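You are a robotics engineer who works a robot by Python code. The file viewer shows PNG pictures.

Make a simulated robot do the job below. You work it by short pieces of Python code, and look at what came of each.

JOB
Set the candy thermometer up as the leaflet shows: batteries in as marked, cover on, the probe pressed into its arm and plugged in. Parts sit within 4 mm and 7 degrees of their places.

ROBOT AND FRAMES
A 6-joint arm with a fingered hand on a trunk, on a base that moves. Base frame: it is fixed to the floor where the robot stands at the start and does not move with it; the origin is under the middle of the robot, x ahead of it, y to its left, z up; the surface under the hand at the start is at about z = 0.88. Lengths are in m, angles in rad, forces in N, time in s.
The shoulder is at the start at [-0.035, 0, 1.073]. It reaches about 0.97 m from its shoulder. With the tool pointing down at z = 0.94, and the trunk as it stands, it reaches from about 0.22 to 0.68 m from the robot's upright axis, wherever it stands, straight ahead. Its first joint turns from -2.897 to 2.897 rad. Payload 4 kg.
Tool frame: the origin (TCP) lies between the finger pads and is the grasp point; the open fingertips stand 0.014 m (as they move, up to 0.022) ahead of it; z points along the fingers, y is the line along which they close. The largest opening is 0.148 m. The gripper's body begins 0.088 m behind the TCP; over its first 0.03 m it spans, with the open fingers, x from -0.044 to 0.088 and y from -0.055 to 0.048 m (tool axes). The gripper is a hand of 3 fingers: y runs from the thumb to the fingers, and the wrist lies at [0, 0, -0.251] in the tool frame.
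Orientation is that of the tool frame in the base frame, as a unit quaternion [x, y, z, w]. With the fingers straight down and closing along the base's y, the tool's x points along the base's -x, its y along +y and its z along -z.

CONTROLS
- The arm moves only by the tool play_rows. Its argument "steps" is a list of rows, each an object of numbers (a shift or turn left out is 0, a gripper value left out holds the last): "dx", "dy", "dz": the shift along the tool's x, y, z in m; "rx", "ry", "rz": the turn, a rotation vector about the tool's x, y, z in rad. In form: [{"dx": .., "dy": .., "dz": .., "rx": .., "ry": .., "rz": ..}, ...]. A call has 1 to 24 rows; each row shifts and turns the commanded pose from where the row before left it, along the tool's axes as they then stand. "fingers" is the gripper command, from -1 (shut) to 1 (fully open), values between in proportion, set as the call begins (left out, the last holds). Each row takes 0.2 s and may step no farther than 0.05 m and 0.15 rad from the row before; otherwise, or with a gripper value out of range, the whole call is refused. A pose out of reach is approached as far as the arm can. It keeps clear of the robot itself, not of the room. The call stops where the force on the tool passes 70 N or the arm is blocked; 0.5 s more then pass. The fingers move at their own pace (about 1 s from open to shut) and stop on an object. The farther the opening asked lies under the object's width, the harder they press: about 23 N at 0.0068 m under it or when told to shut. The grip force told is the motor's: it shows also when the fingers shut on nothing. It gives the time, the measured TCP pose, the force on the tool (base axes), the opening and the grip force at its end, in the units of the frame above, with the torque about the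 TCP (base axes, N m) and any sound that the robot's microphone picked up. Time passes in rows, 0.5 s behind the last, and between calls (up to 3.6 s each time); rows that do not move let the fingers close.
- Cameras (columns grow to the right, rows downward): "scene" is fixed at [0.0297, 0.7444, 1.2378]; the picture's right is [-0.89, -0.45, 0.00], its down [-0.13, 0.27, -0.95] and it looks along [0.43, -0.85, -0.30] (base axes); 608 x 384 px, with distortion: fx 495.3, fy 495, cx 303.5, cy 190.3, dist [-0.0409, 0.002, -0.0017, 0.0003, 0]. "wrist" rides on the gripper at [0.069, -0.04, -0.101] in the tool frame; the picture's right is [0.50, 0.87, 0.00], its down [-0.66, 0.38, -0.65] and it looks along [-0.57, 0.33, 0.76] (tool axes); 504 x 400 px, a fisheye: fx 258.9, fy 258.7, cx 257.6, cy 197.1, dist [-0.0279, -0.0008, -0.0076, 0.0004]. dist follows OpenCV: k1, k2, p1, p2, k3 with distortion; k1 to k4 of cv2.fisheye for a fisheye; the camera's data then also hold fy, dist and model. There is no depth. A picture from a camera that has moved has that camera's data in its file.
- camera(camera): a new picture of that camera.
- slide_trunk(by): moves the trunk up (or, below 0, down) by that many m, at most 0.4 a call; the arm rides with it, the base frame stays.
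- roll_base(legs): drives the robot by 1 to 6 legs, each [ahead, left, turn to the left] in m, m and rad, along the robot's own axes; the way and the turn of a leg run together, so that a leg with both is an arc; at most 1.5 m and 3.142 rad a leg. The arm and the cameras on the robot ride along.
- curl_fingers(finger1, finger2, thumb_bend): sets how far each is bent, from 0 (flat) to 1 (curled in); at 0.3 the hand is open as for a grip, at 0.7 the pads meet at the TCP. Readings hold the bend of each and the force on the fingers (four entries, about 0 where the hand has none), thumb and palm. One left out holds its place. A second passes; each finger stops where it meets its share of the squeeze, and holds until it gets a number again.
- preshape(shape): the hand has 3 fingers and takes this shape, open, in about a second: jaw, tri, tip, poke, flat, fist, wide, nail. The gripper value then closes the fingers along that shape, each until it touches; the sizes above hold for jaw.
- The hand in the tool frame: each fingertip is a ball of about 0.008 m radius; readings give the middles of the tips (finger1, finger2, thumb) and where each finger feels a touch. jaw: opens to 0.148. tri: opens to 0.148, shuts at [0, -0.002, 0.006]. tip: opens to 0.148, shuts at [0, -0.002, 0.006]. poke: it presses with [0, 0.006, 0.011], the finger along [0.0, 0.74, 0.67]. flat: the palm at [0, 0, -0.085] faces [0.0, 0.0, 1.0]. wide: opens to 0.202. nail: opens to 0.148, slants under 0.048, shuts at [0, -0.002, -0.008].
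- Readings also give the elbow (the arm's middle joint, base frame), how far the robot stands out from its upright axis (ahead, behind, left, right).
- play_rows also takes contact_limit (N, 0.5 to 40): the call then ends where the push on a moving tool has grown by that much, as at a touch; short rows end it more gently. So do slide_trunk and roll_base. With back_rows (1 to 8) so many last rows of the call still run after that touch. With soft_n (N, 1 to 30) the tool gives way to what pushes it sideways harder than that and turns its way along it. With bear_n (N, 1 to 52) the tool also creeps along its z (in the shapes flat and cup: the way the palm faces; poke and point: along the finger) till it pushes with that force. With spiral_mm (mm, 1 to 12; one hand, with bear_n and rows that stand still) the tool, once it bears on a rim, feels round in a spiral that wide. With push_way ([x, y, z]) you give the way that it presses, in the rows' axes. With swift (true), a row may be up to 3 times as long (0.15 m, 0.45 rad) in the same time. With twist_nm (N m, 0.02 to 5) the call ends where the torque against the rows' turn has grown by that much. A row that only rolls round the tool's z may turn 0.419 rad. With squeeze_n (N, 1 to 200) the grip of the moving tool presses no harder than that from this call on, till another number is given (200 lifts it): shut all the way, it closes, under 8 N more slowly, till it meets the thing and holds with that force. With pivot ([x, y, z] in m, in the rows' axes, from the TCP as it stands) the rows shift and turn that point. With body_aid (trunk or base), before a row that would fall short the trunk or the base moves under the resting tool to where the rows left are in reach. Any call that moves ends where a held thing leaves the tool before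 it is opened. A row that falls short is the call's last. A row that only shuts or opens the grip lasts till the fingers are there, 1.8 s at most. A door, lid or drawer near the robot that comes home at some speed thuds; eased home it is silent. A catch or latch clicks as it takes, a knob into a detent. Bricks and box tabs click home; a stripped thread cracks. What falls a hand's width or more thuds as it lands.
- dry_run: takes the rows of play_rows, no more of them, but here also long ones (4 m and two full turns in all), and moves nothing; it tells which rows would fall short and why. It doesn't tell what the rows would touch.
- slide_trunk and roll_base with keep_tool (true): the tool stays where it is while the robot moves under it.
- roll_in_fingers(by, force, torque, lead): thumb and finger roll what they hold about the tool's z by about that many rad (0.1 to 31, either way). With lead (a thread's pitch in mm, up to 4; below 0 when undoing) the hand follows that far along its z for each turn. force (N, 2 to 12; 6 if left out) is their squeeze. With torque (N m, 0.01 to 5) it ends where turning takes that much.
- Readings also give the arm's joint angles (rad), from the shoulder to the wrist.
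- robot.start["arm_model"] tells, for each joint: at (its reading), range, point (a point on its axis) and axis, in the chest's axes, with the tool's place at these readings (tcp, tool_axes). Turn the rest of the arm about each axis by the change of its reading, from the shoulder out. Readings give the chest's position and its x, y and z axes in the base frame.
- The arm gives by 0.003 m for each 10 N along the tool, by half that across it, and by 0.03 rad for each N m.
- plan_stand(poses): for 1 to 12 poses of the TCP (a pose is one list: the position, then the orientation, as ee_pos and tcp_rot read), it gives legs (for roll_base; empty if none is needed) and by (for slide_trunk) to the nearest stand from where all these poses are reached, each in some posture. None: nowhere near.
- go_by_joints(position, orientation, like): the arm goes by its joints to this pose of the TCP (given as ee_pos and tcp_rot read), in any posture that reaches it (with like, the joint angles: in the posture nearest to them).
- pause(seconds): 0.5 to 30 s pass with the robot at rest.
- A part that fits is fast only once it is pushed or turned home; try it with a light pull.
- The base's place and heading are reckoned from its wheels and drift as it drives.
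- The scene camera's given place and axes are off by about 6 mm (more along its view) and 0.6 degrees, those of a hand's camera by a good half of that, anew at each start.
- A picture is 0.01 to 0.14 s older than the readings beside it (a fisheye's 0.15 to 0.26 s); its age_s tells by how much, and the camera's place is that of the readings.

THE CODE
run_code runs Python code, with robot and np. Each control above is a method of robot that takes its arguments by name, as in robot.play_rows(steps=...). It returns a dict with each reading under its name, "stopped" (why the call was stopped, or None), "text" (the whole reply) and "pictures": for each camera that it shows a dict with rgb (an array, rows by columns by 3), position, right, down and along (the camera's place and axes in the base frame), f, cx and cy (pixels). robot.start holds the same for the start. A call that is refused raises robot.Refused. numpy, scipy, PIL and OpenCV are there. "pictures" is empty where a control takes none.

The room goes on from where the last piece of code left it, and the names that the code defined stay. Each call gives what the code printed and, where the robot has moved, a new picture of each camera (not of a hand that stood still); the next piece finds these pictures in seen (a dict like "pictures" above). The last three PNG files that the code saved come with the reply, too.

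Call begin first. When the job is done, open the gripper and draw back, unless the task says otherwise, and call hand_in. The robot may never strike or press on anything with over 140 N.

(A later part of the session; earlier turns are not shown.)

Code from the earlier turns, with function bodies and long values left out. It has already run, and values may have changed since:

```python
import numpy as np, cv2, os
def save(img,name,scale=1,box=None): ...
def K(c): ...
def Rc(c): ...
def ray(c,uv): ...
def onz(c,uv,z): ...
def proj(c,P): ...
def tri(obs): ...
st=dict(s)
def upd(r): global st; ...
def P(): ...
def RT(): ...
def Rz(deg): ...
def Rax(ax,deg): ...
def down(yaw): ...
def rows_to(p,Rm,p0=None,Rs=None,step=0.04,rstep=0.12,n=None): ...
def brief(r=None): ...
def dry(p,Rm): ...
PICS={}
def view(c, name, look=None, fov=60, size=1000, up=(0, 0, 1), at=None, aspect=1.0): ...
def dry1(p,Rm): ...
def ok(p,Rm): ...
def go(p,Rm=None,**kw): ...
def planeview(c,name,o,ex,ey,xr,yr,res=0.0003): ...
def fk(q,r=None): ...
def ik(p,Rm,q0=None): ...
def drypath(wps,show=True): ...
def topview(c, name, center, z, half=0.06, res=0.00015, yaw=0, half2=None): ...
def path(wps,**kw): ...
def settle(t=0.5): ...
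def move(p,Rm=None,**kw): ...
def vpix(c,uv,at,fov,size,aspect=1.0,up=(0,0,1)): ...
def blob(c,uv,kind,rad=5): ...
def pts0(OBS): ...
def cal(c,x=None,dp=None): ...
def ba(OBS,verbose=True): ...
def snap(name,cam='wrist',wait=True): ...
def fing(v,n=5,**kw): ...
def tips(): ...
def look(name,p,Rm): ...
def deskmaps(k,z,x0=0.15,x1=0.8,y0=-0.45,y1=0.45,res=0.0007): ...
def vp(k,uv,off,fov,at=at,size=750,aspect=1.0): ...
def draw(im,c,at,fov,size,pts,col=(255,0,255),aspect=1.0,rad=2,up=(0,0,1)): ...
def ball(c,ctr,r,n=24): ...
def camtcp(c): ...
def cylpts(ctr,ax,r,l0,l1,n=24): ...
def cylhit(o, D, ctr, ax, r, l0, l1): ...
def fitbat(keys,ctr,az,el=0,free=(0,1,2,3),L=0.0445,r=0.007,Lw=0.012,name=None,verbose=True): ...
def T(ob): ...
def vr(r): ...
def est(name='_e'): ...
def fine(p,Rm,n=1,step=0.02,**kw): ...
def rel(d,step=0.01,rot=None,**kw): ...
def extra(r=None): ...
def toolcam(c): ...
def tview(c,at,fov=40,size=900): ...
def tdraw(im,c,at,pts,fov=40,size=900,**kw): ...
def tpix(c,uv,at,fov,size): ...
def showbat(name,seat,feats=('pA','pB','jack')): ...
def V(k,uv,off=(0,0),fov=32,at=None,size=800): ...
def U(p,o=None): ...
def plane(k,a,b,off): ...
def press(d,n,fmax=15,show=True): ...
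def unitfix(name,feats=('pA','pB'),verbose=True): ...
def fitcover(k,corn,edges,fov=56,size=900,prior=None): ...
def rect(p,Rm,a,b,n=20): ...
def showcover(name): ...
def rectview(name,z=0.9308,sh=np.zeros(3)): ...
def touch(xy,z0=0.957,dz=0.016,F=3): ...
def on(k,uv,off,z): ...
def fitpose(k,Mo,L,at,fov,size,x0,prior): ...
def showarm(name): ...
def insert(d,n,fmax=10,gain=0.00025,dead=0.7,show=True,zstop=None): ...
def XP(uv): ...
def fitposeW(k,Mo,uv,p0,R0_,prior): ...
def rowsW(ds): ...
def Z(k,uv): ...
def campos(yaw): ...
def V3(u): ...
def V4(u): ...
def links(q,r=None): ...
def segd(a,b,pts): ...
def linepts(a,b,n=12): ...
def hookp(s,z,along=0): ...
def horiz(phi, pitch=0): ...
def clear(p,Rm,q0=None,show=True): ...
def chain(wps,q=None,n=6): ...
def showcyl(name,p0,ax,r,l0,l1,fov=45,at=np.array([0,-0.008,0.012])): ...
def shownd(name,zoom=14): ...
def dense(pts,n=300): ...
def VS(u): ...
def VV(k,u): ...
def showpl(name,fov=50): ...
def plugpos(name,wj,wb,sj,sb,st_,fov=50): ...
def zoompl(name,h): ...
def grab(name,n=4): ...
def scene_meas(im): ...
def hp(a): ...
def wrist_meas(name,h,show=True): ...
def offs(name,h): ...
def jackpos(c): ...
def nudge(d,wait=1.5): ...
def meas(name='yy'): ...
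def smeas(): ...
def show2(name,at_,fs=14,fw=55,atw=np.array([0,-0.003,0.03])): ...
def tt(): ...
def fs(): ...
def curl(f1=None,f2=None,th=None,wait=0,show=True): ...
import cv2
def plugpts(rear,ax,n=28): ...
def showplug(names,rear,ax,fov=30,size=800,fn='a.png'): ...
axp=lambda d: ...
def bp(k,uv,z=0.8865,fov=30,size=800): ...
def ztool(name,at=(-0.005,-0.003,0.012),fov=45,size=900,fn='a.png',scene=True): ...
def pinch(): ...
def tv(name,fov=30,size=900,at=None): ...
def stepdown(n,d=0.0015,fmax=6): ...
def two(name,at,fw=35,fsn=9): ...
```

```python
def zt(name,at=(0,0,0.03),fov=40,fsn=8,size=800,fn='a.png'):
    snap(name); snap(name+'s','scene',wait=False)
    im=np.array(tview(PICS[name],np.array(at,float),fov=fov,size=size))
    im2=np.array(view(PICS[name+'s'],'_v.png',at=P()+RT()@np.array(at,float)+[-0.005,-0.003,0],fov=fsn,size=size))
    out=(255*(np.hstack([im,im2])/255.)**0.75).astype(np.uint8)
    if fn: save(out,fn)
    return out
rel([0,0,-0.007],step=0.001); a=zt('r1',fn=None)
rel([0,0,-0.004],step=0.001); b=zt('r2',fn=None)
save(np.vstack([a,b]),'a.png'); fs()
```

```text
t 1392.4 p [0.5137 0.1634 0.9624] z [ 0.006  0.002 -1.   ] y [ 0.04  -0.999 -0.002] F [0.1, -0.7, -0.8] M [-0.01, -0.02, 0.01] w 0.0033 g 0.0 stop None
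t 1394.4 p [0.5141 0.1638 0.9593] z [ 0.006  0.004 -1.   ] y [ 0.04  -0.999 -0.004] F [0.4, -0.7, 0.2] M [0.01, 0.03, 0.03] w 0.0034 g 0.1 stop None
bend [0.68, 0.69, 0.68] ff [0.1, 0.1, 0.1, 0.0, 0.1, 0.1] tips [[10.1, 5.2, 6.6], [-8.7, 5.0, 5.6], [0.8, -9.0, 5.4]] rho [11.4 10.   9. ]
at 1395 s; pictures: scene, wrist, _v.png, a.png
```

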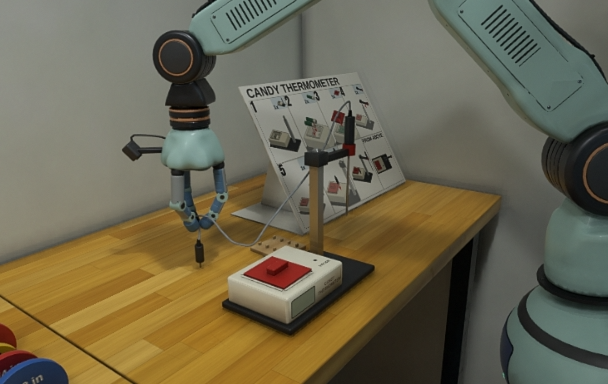

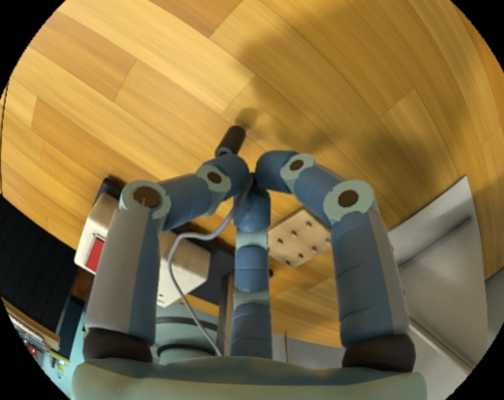

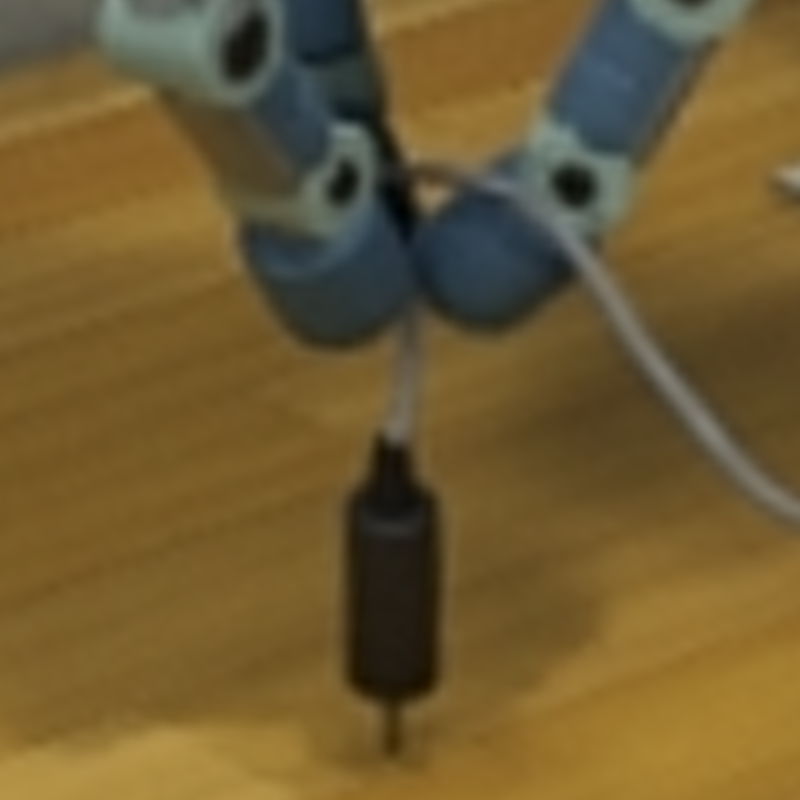

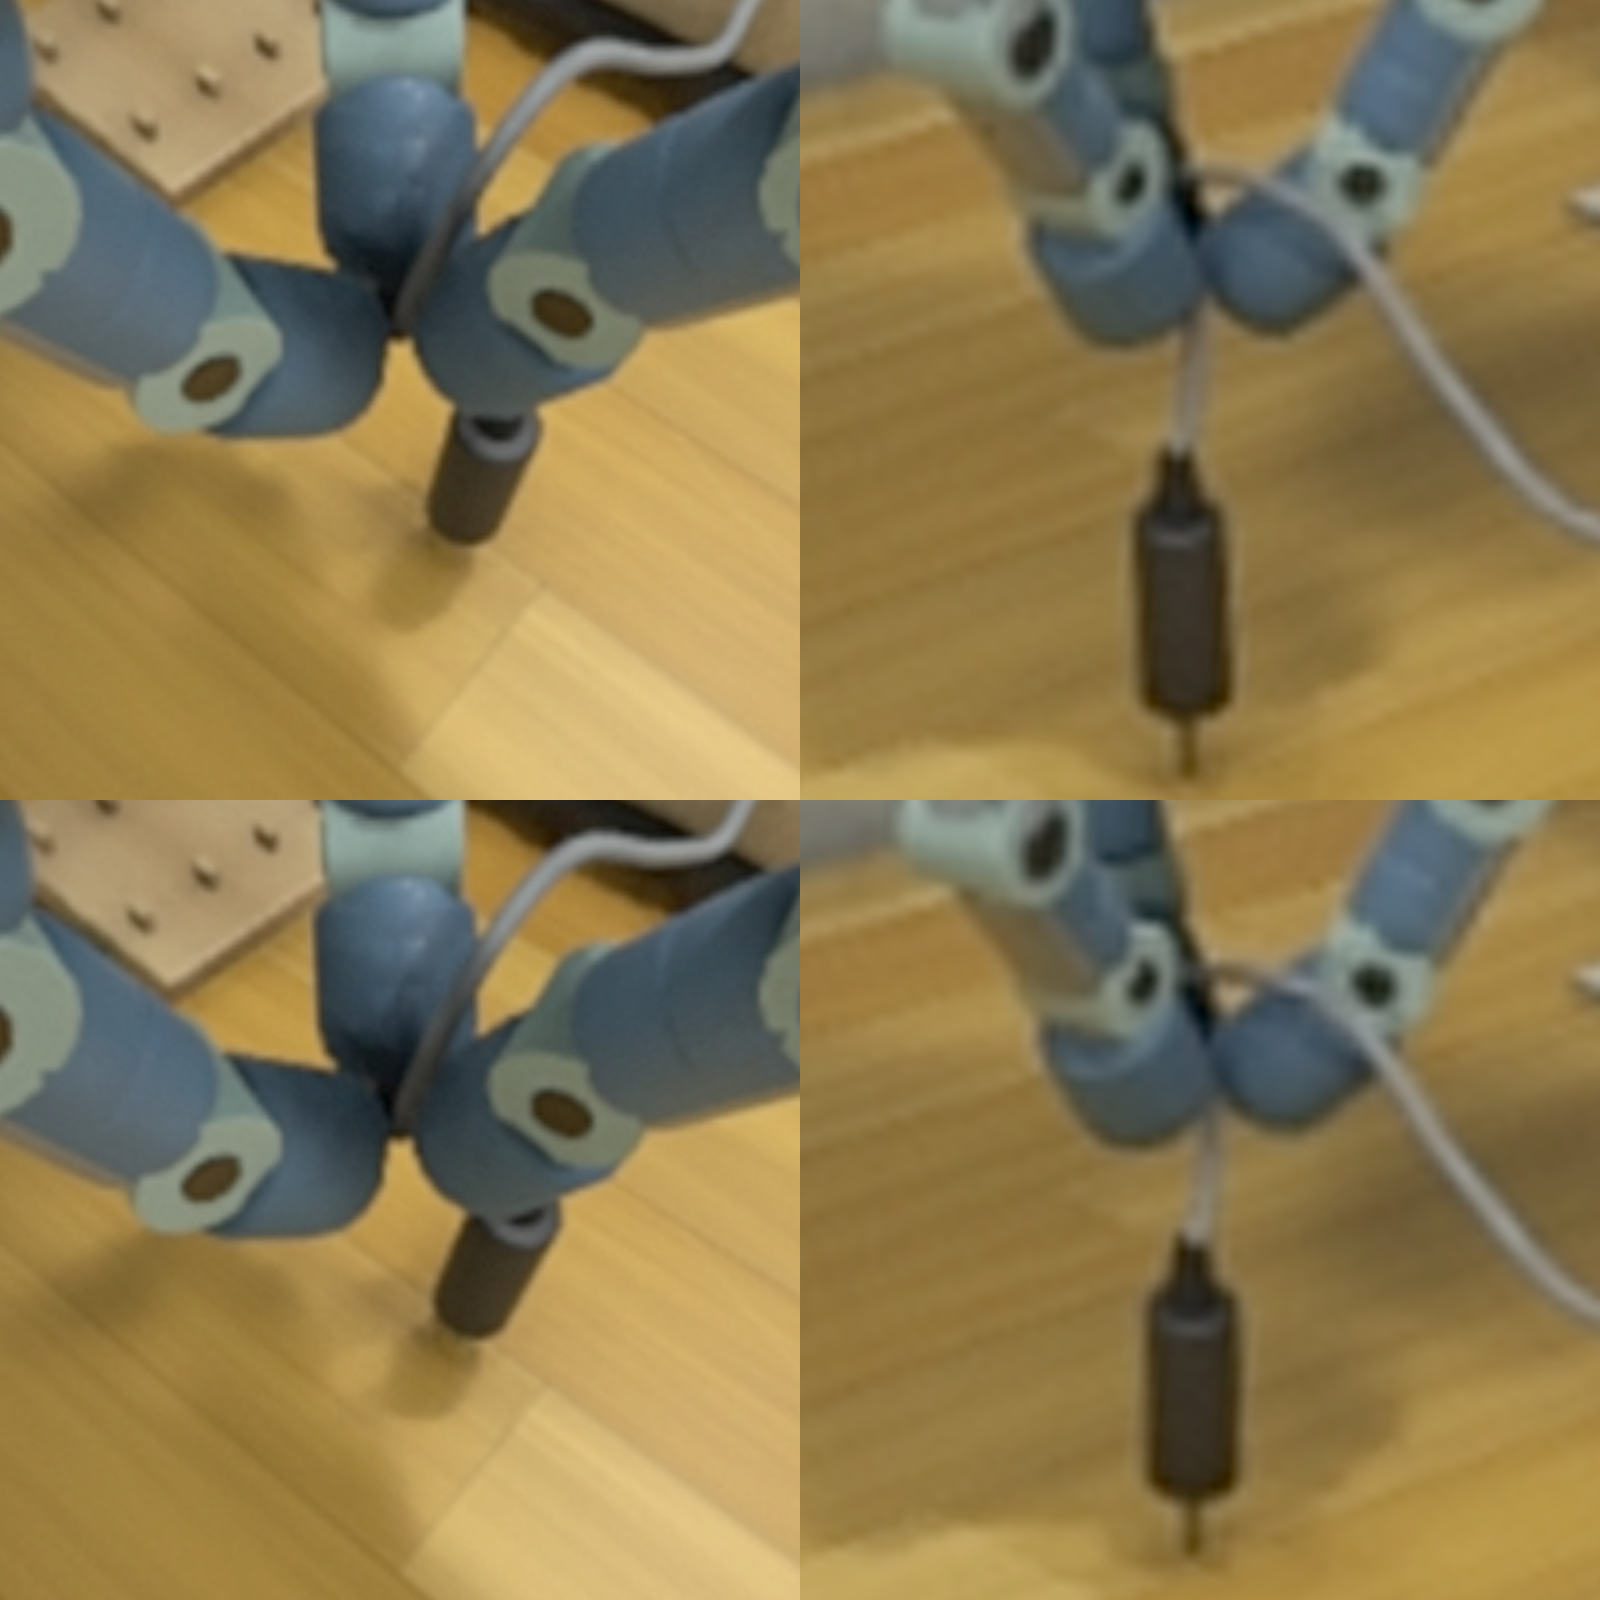

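```python
rel([0,0,0.013],step=0.002)
move(np.array([0.575,0.19,0.972]),down(-125),step=0.004,rstep=0.04); settle(1)
zt('r3',at=(0,0,0.035),fov=45,fsn=10);
```

```text
t 1396.6 p [0.5151 0.1625 0.9713] z [ 0.006  0.004 -1.   ] y [ 0.04  -0.999 -0.004] F [-0.4, 0.0, -0.4] M [-0.02, -0.01, 0.01] w 0.0034 g 0.1 stop None
t 1401.6 p [0.5743 0.1898 0.9711] z [-0.006 -0.001 -1.   ] y [ 0.816 -0.578 -0.005] F [0.6, -0.5, -0.2] M [0.0, -0.02, 0.03] w 0.0034 g 0.0 stop None
at 1404 s; pictures: scene, wrist, _v.png, a.png
```

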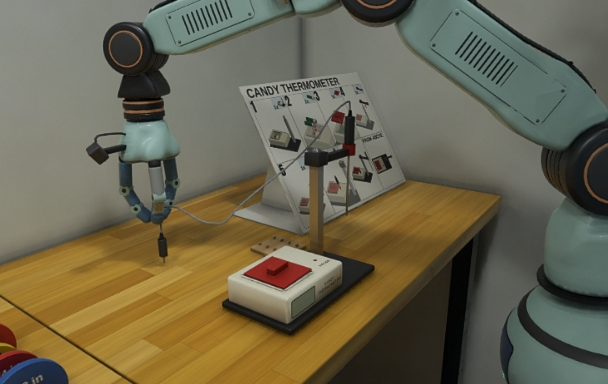

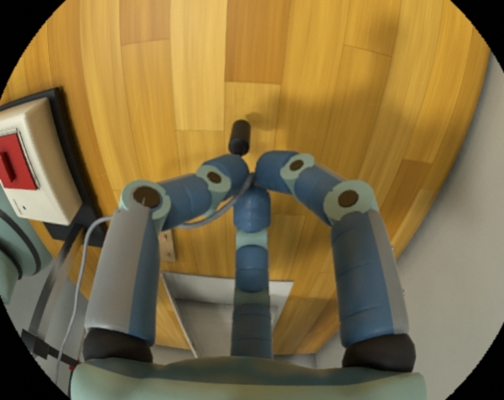

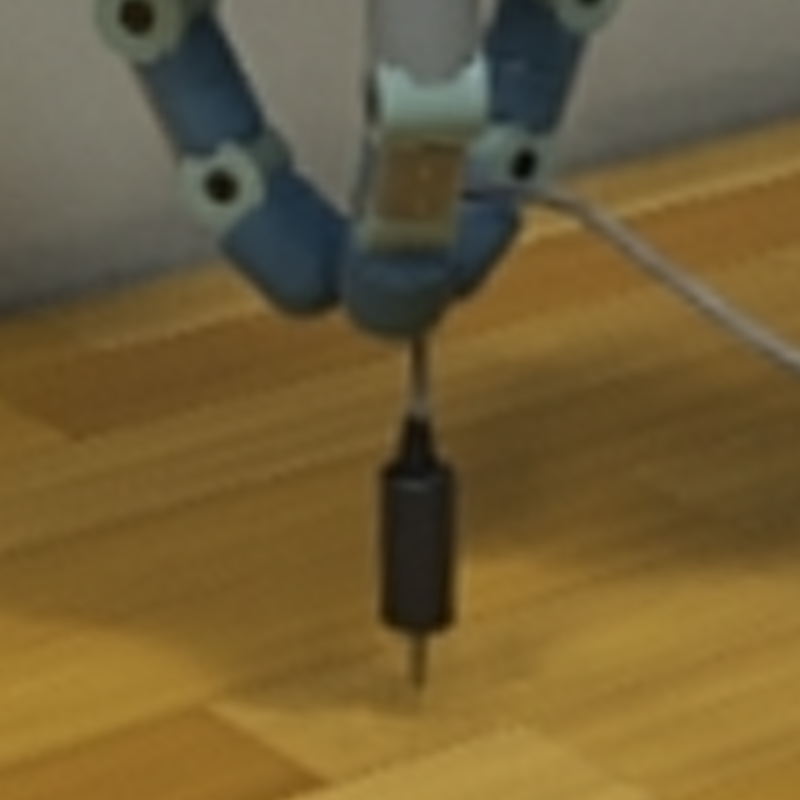

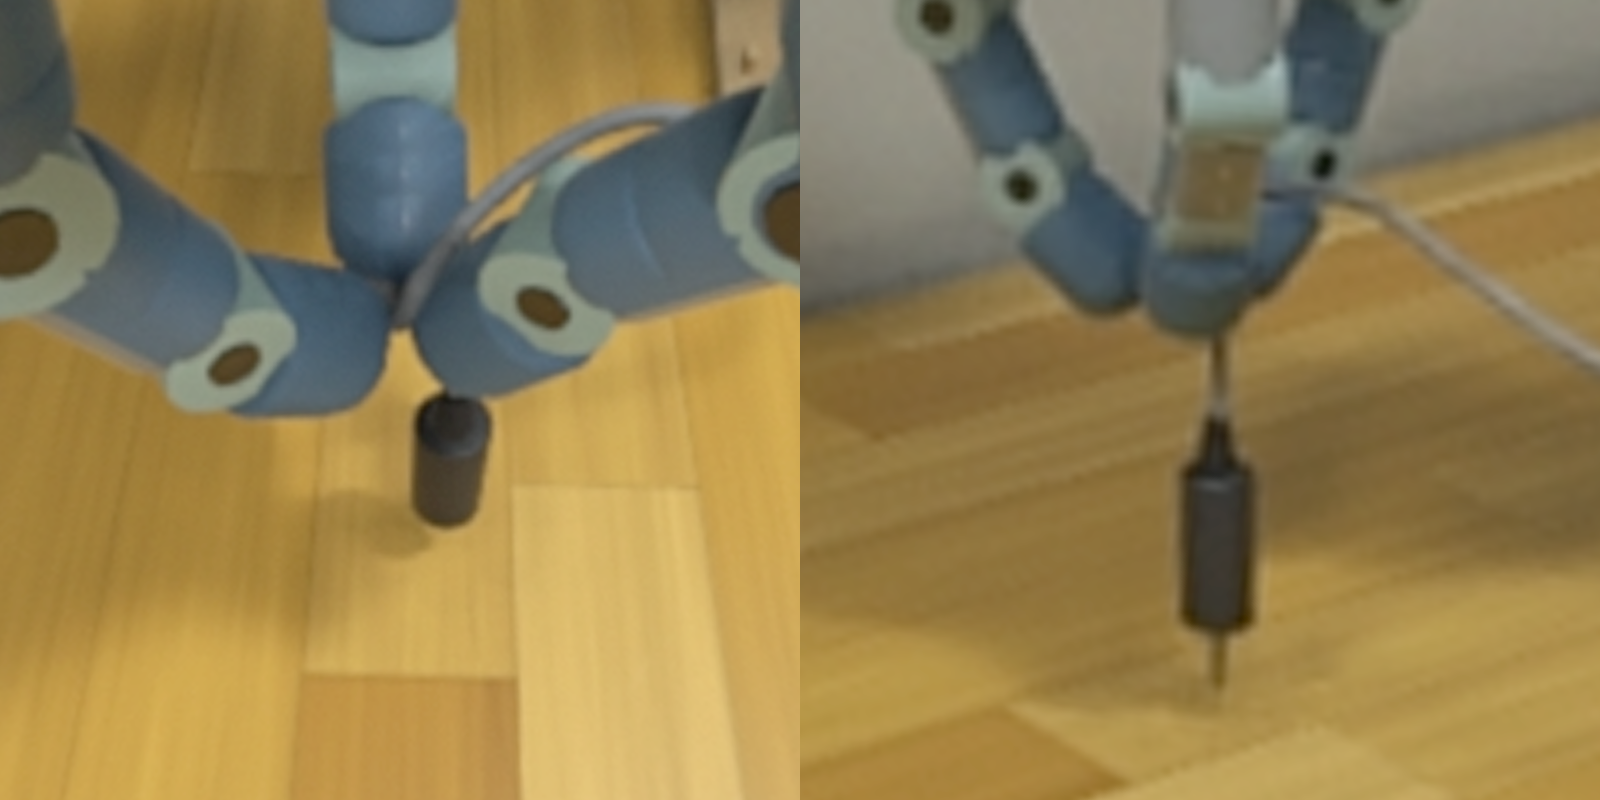

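```python
curl(f2=0.705,th=0.705,wait=1.0)
PTP=np.array([0.328,-0.003,1.13])
def dist(): return np.linalg.norm(P()-PTP)
tg=np.array([0.54,0.27,0.972]); print(np.linalg.norm(tg-PTP)); chain([(tg,down(-95)),(np.array([0.57,0.36,0.97]),down(-95))])
move(tg,down(-97),step=0.005,rstep=0.04); upd(robot.pause(seconds=2)); print(st['mean force'],dist())
zt('r4',at=(0,0,0.035),fov=45,fsn=12);
```

```text
bend [0.68, 0.69, 0.69] ff [0.0, 0.1, 0.1, 0.0, 0.0, 0.1] tips [[10.1, 5.2, 6.6], [-7.8, 3.4, 6.9], [-0.2, -8.3, 5.9]] rho [11.4  8.5  8.3]
0.3800486810923043
[0.54  0.27  0.972] q [-0.46  0.66 -0.    1.11 -0.08  1.23  0.57] err 0.0 elbow [0.24 0.12 1.3 ] {'stand': [0.202, 0.212, 0.231, 0.27], 'leaf': [0.394, 0.344, 0.314, 0.31]}
[0.57 0.36 0.97] q [-0.56  1.    0.    0.45 -0.09  1.54  0.64] err 0.0 elbow [0.27 0.18 1.19] {'stand': [0.159, 0.161, 0.213, 0.355], 'leaf': [0.351, 0.347, 0.349, 0.403]}
t 1409.6 p [0.539  0.2701 0.9711] z [-0.003 -0.003 -1.   ] y [ 0.993 -0.121 -0.003] F [-0.7, -0.4, 0.1] M [-0.01, -0.03, -0.01] w 0.0025 g 0.1 stop None
[-0.03, 0.09, -0.27] 0.3799392319832212
at 1413 s; pictures: scene, wrist, _v.png, a.png
```

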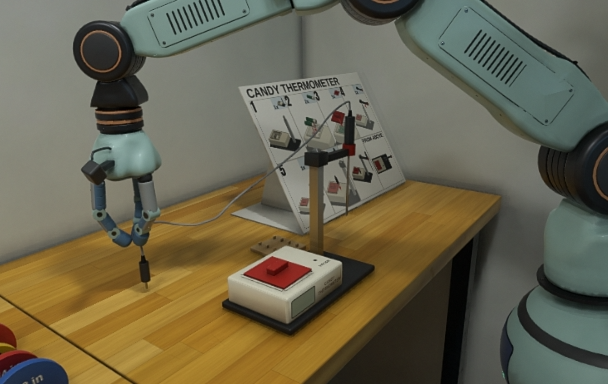

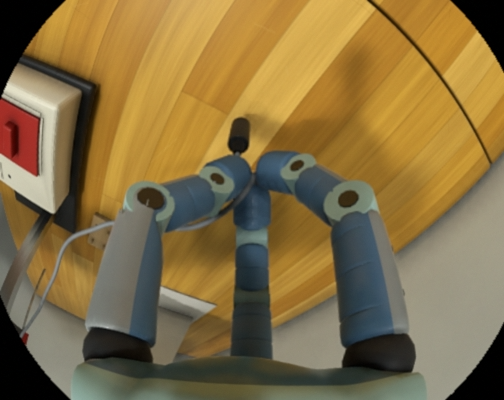

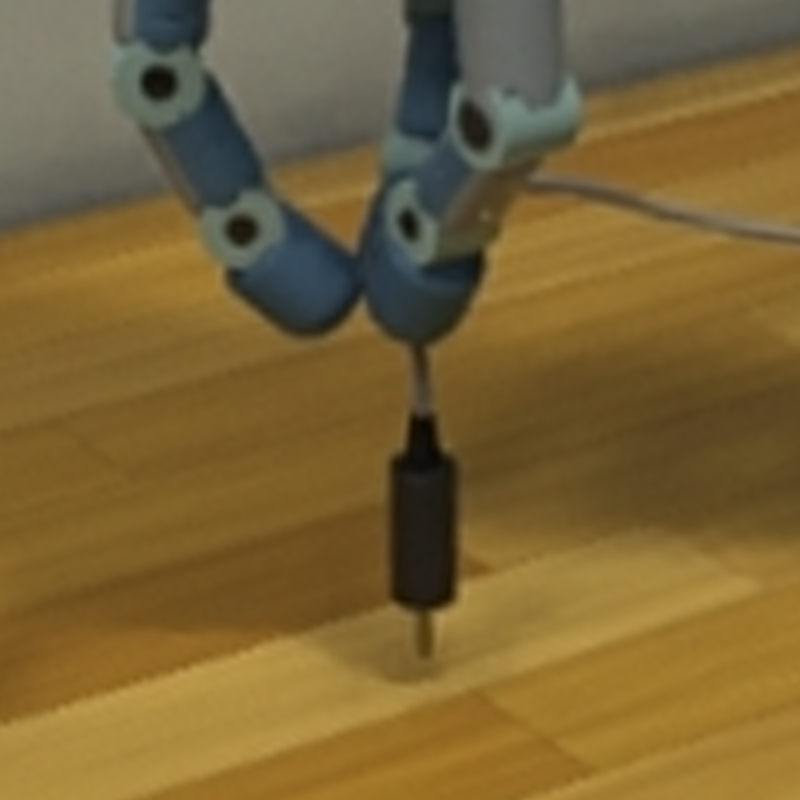

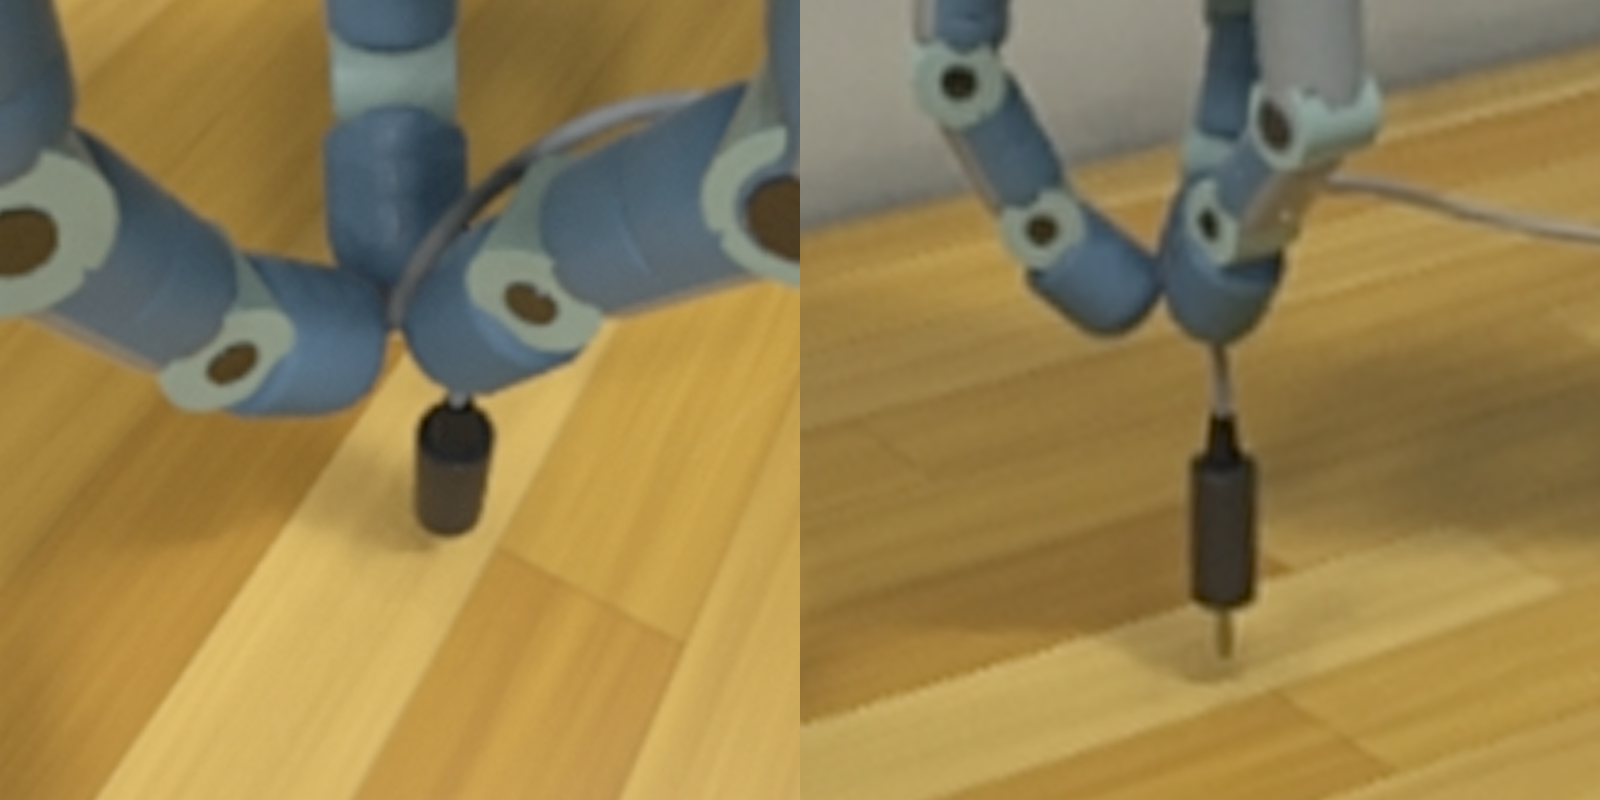

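```python
curl(f1=0.64,wait=2.5)
a=zt('r5',at=(0,0,0.035),fov=45,fsn=12,fn=None)
for i in range(2):
    rel([-0.003,0.016,0],step=0.002); upd(robot.pause(seconds=2)); print(st['mean force'],dist(),st['finger forces'])
b=zt('r6',at=(0,0,0.035),fov=45,fsn=12,fn=None)
save(np.vstack([a,b]),'a.png')
```

```text
bend [0.64, 0.7, 0.69] ff [0.0, 0.0, 0.0, 0.0, 0.1, 0.1] tips [[16.9, 10.0, 6.4], [-7.5, 4.2, 6.3], [-0.2, -8.3, 5.9]] rho [19.6  8.6  8.3]
t 1419.0 p [0.5372 0.2873 0.9731] z [-0.003 -0.003 -1.   ] y [ 0.993 -0.121 -0.003] F [0.7, -0.4, -0.1] M [-0.01, 0.03, -0.02] w 0.0102 g 0.0 stop None
[0.01, -0.03, -0.01] 0.3906992449442409 [0.1, 0.0, 0.1, 0.0, 0.0, 0.0]
t 1423.2 p [0.5345 0.3025 0.971 ] z [-0.003 -0.003 -1.   ] y [ 0.993 -0.121 -0.003] F [-0.6, -0.3, 0.0] M [-0.02, 0.04, -0.03] w 0.0102 g 0.0 stop None
[-0.06, -0.19, -0.02] 0.40153918862297855 [0.0, 0.0, 0.1, 0.1, 0.0, 0.0]
at 1426 s; pictures: scene, wrist, _v.png, a.png
```

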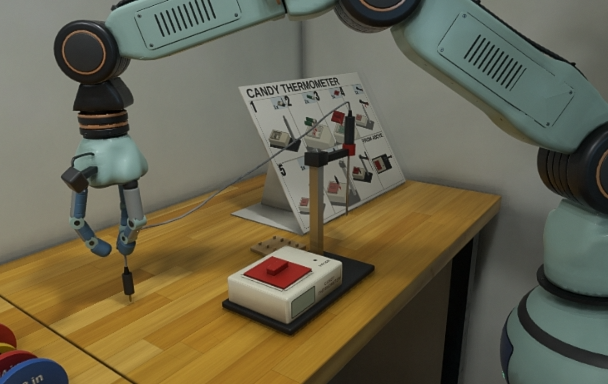

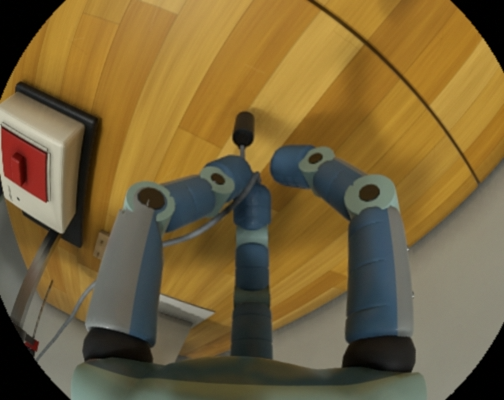

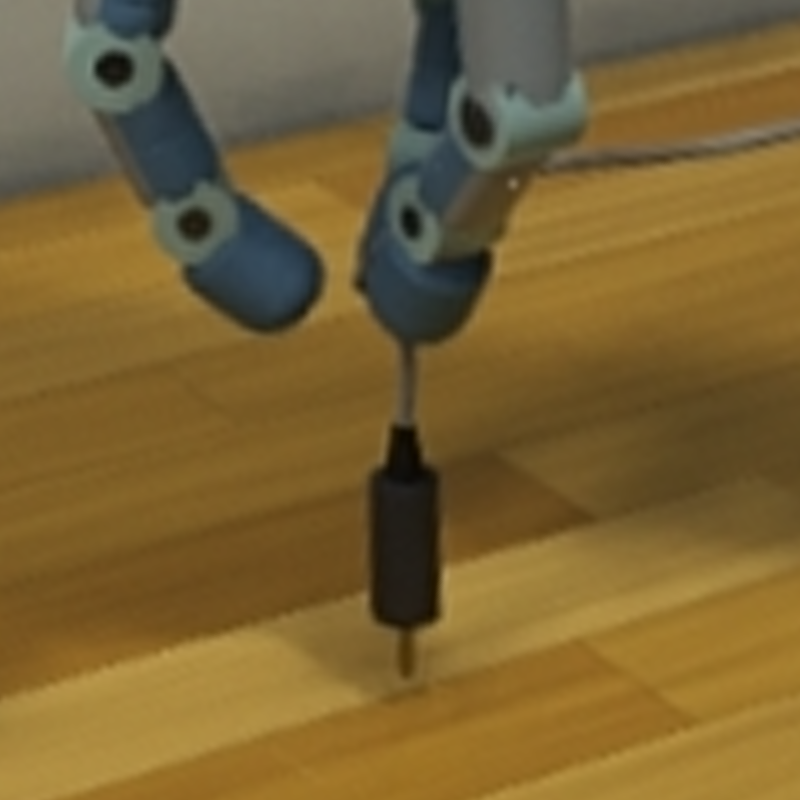

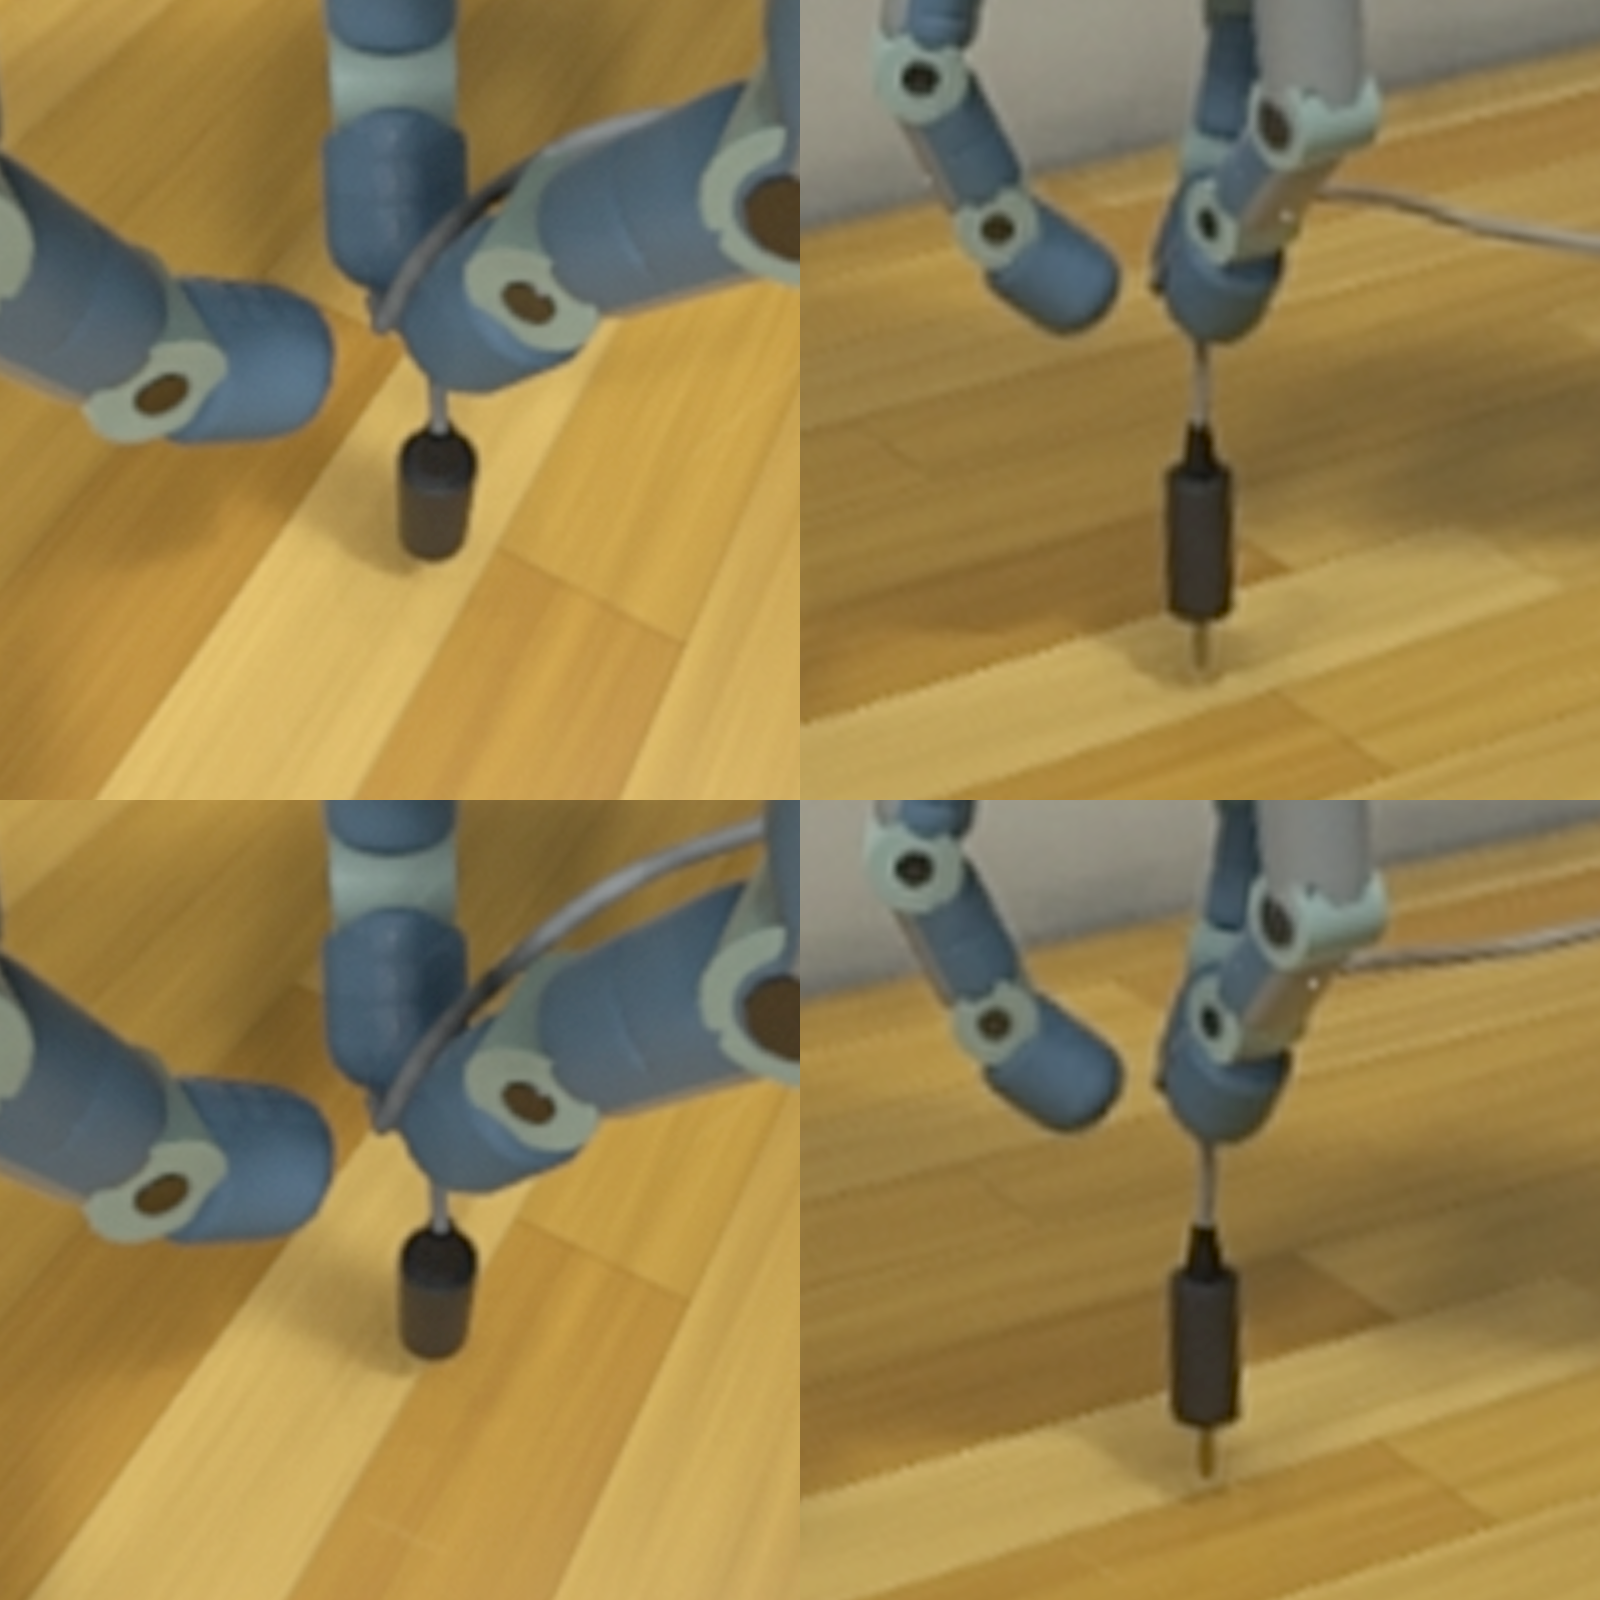

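```python
def pull(n,d=0.003,lim=0.6):
    for i in range(n):
        u=P()-PTP; u[2]=0; u/=np.linalg.norm(u)
        u=(u+np.array([-0.3,0.2,0])); u/=np.linalg.norm(u)
        rows=[dict(zip(('dx','dy','dz'),map(float,RT().T@(u*d/3))))]*3
        upd(robot.play_rows(steps=rows)); upd(robot.pause(seconds=3))
        F=np.array(st['mean force']); w=(PTP-P())/dist()
        print('dist %.4f'%dist(),'F',F,'along %.2f'%(F@w),st['finger forces'])
        if F@w>lim: print('limit'); break
pull(3)
zt('r7',at=(0,0,0.035),fov=45,fsn=12);
```

```text
dist 0.4033 F [-0.17 -0.02  0.06] along 0.13 [0.1, 0.1, 0.0, 0.0, 0.1, 0.0]
dist 0.4056 F [ 0.08 -0.22  0.03] along 0.14 [0.1, 0.1, 0.0, 0.0, 0.0, 0.1]
dist 0.4084 F [-0.18 -0.27  0.01] along 0.30 [0.0, 0.0, 0.0, 0.0, 0.1, 0.0]
at 1438 s; pictures: scene, wrist, _v.png, a.png
```

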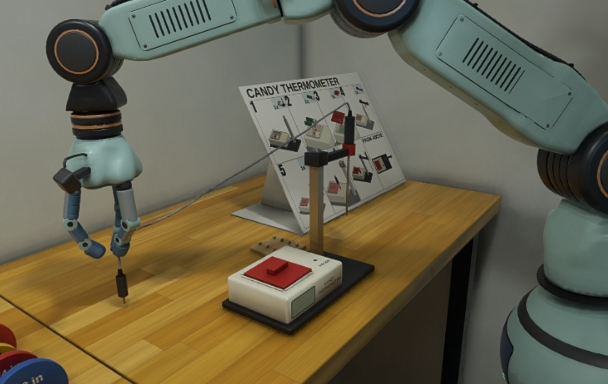

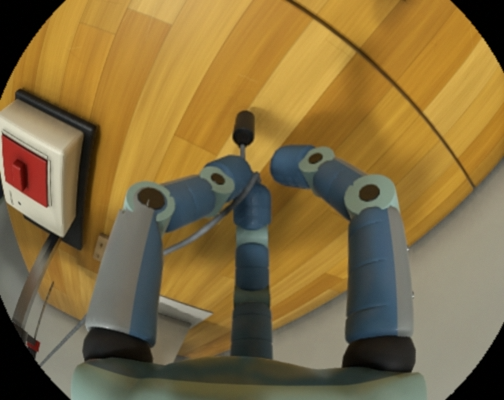

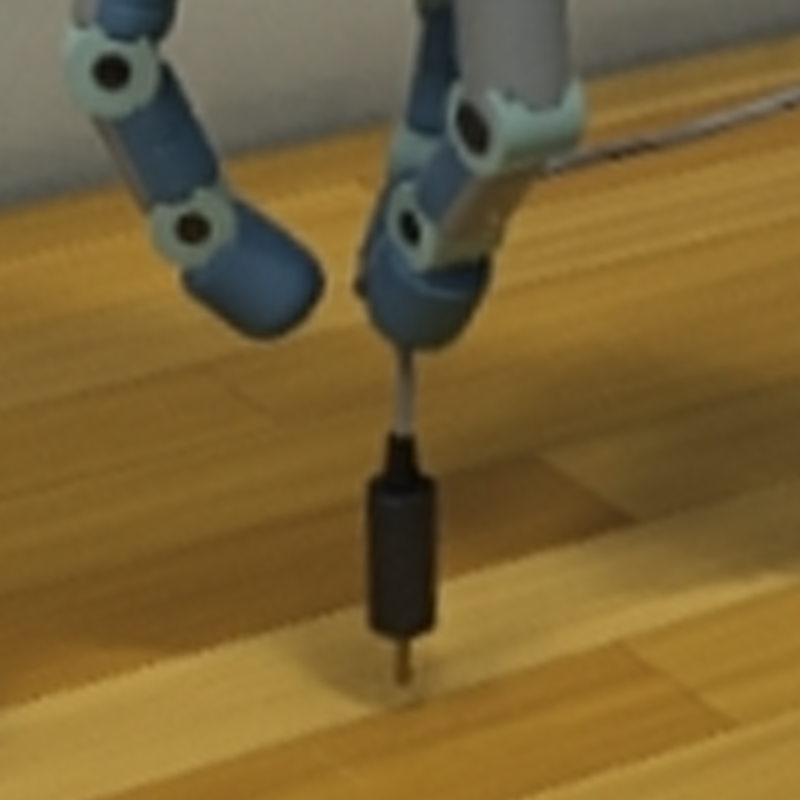

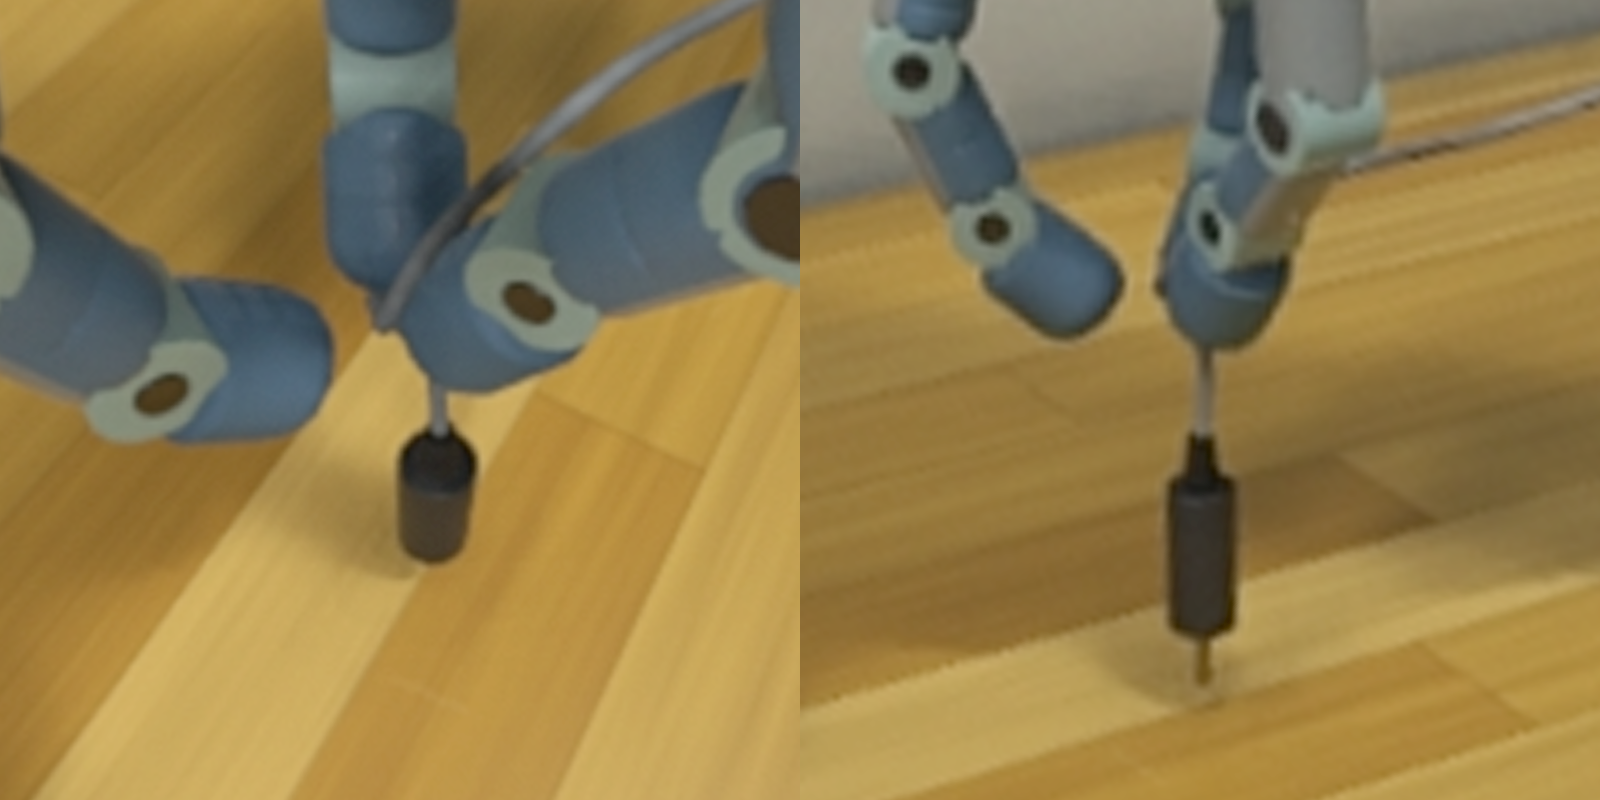

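```python
pull(2,d=0.002,lim=0.7)
zt('r8',at=(0,0,0.035),fov=45,fsn=12);
def probecmp(names,fn='b.png'):
    ims=[cv2.resize(PICS[k]['rgb'][85:235,295:385],None,fx=5,fy=5,interpolation=cv2.INTER_CUBIC) for k in names]
    save(np.hstack(ims),fn)
probecmp(['s0','r4s','r8s'])
```

```text
dist 0.4109 F [-0.06 -0.42  0.07] along 0.38 [0.0, 0.0, 0.0, 0.0, 0.0, 0.0]
dist 0.4128 F [-0.3  -0.36 -0.02] along 0.42 [0.0, 0.0, 0.0, 0.1, 0.0, 0.0]
at 1447 s; pictures: scene, wrist, _v.png, a.png, b.png
```

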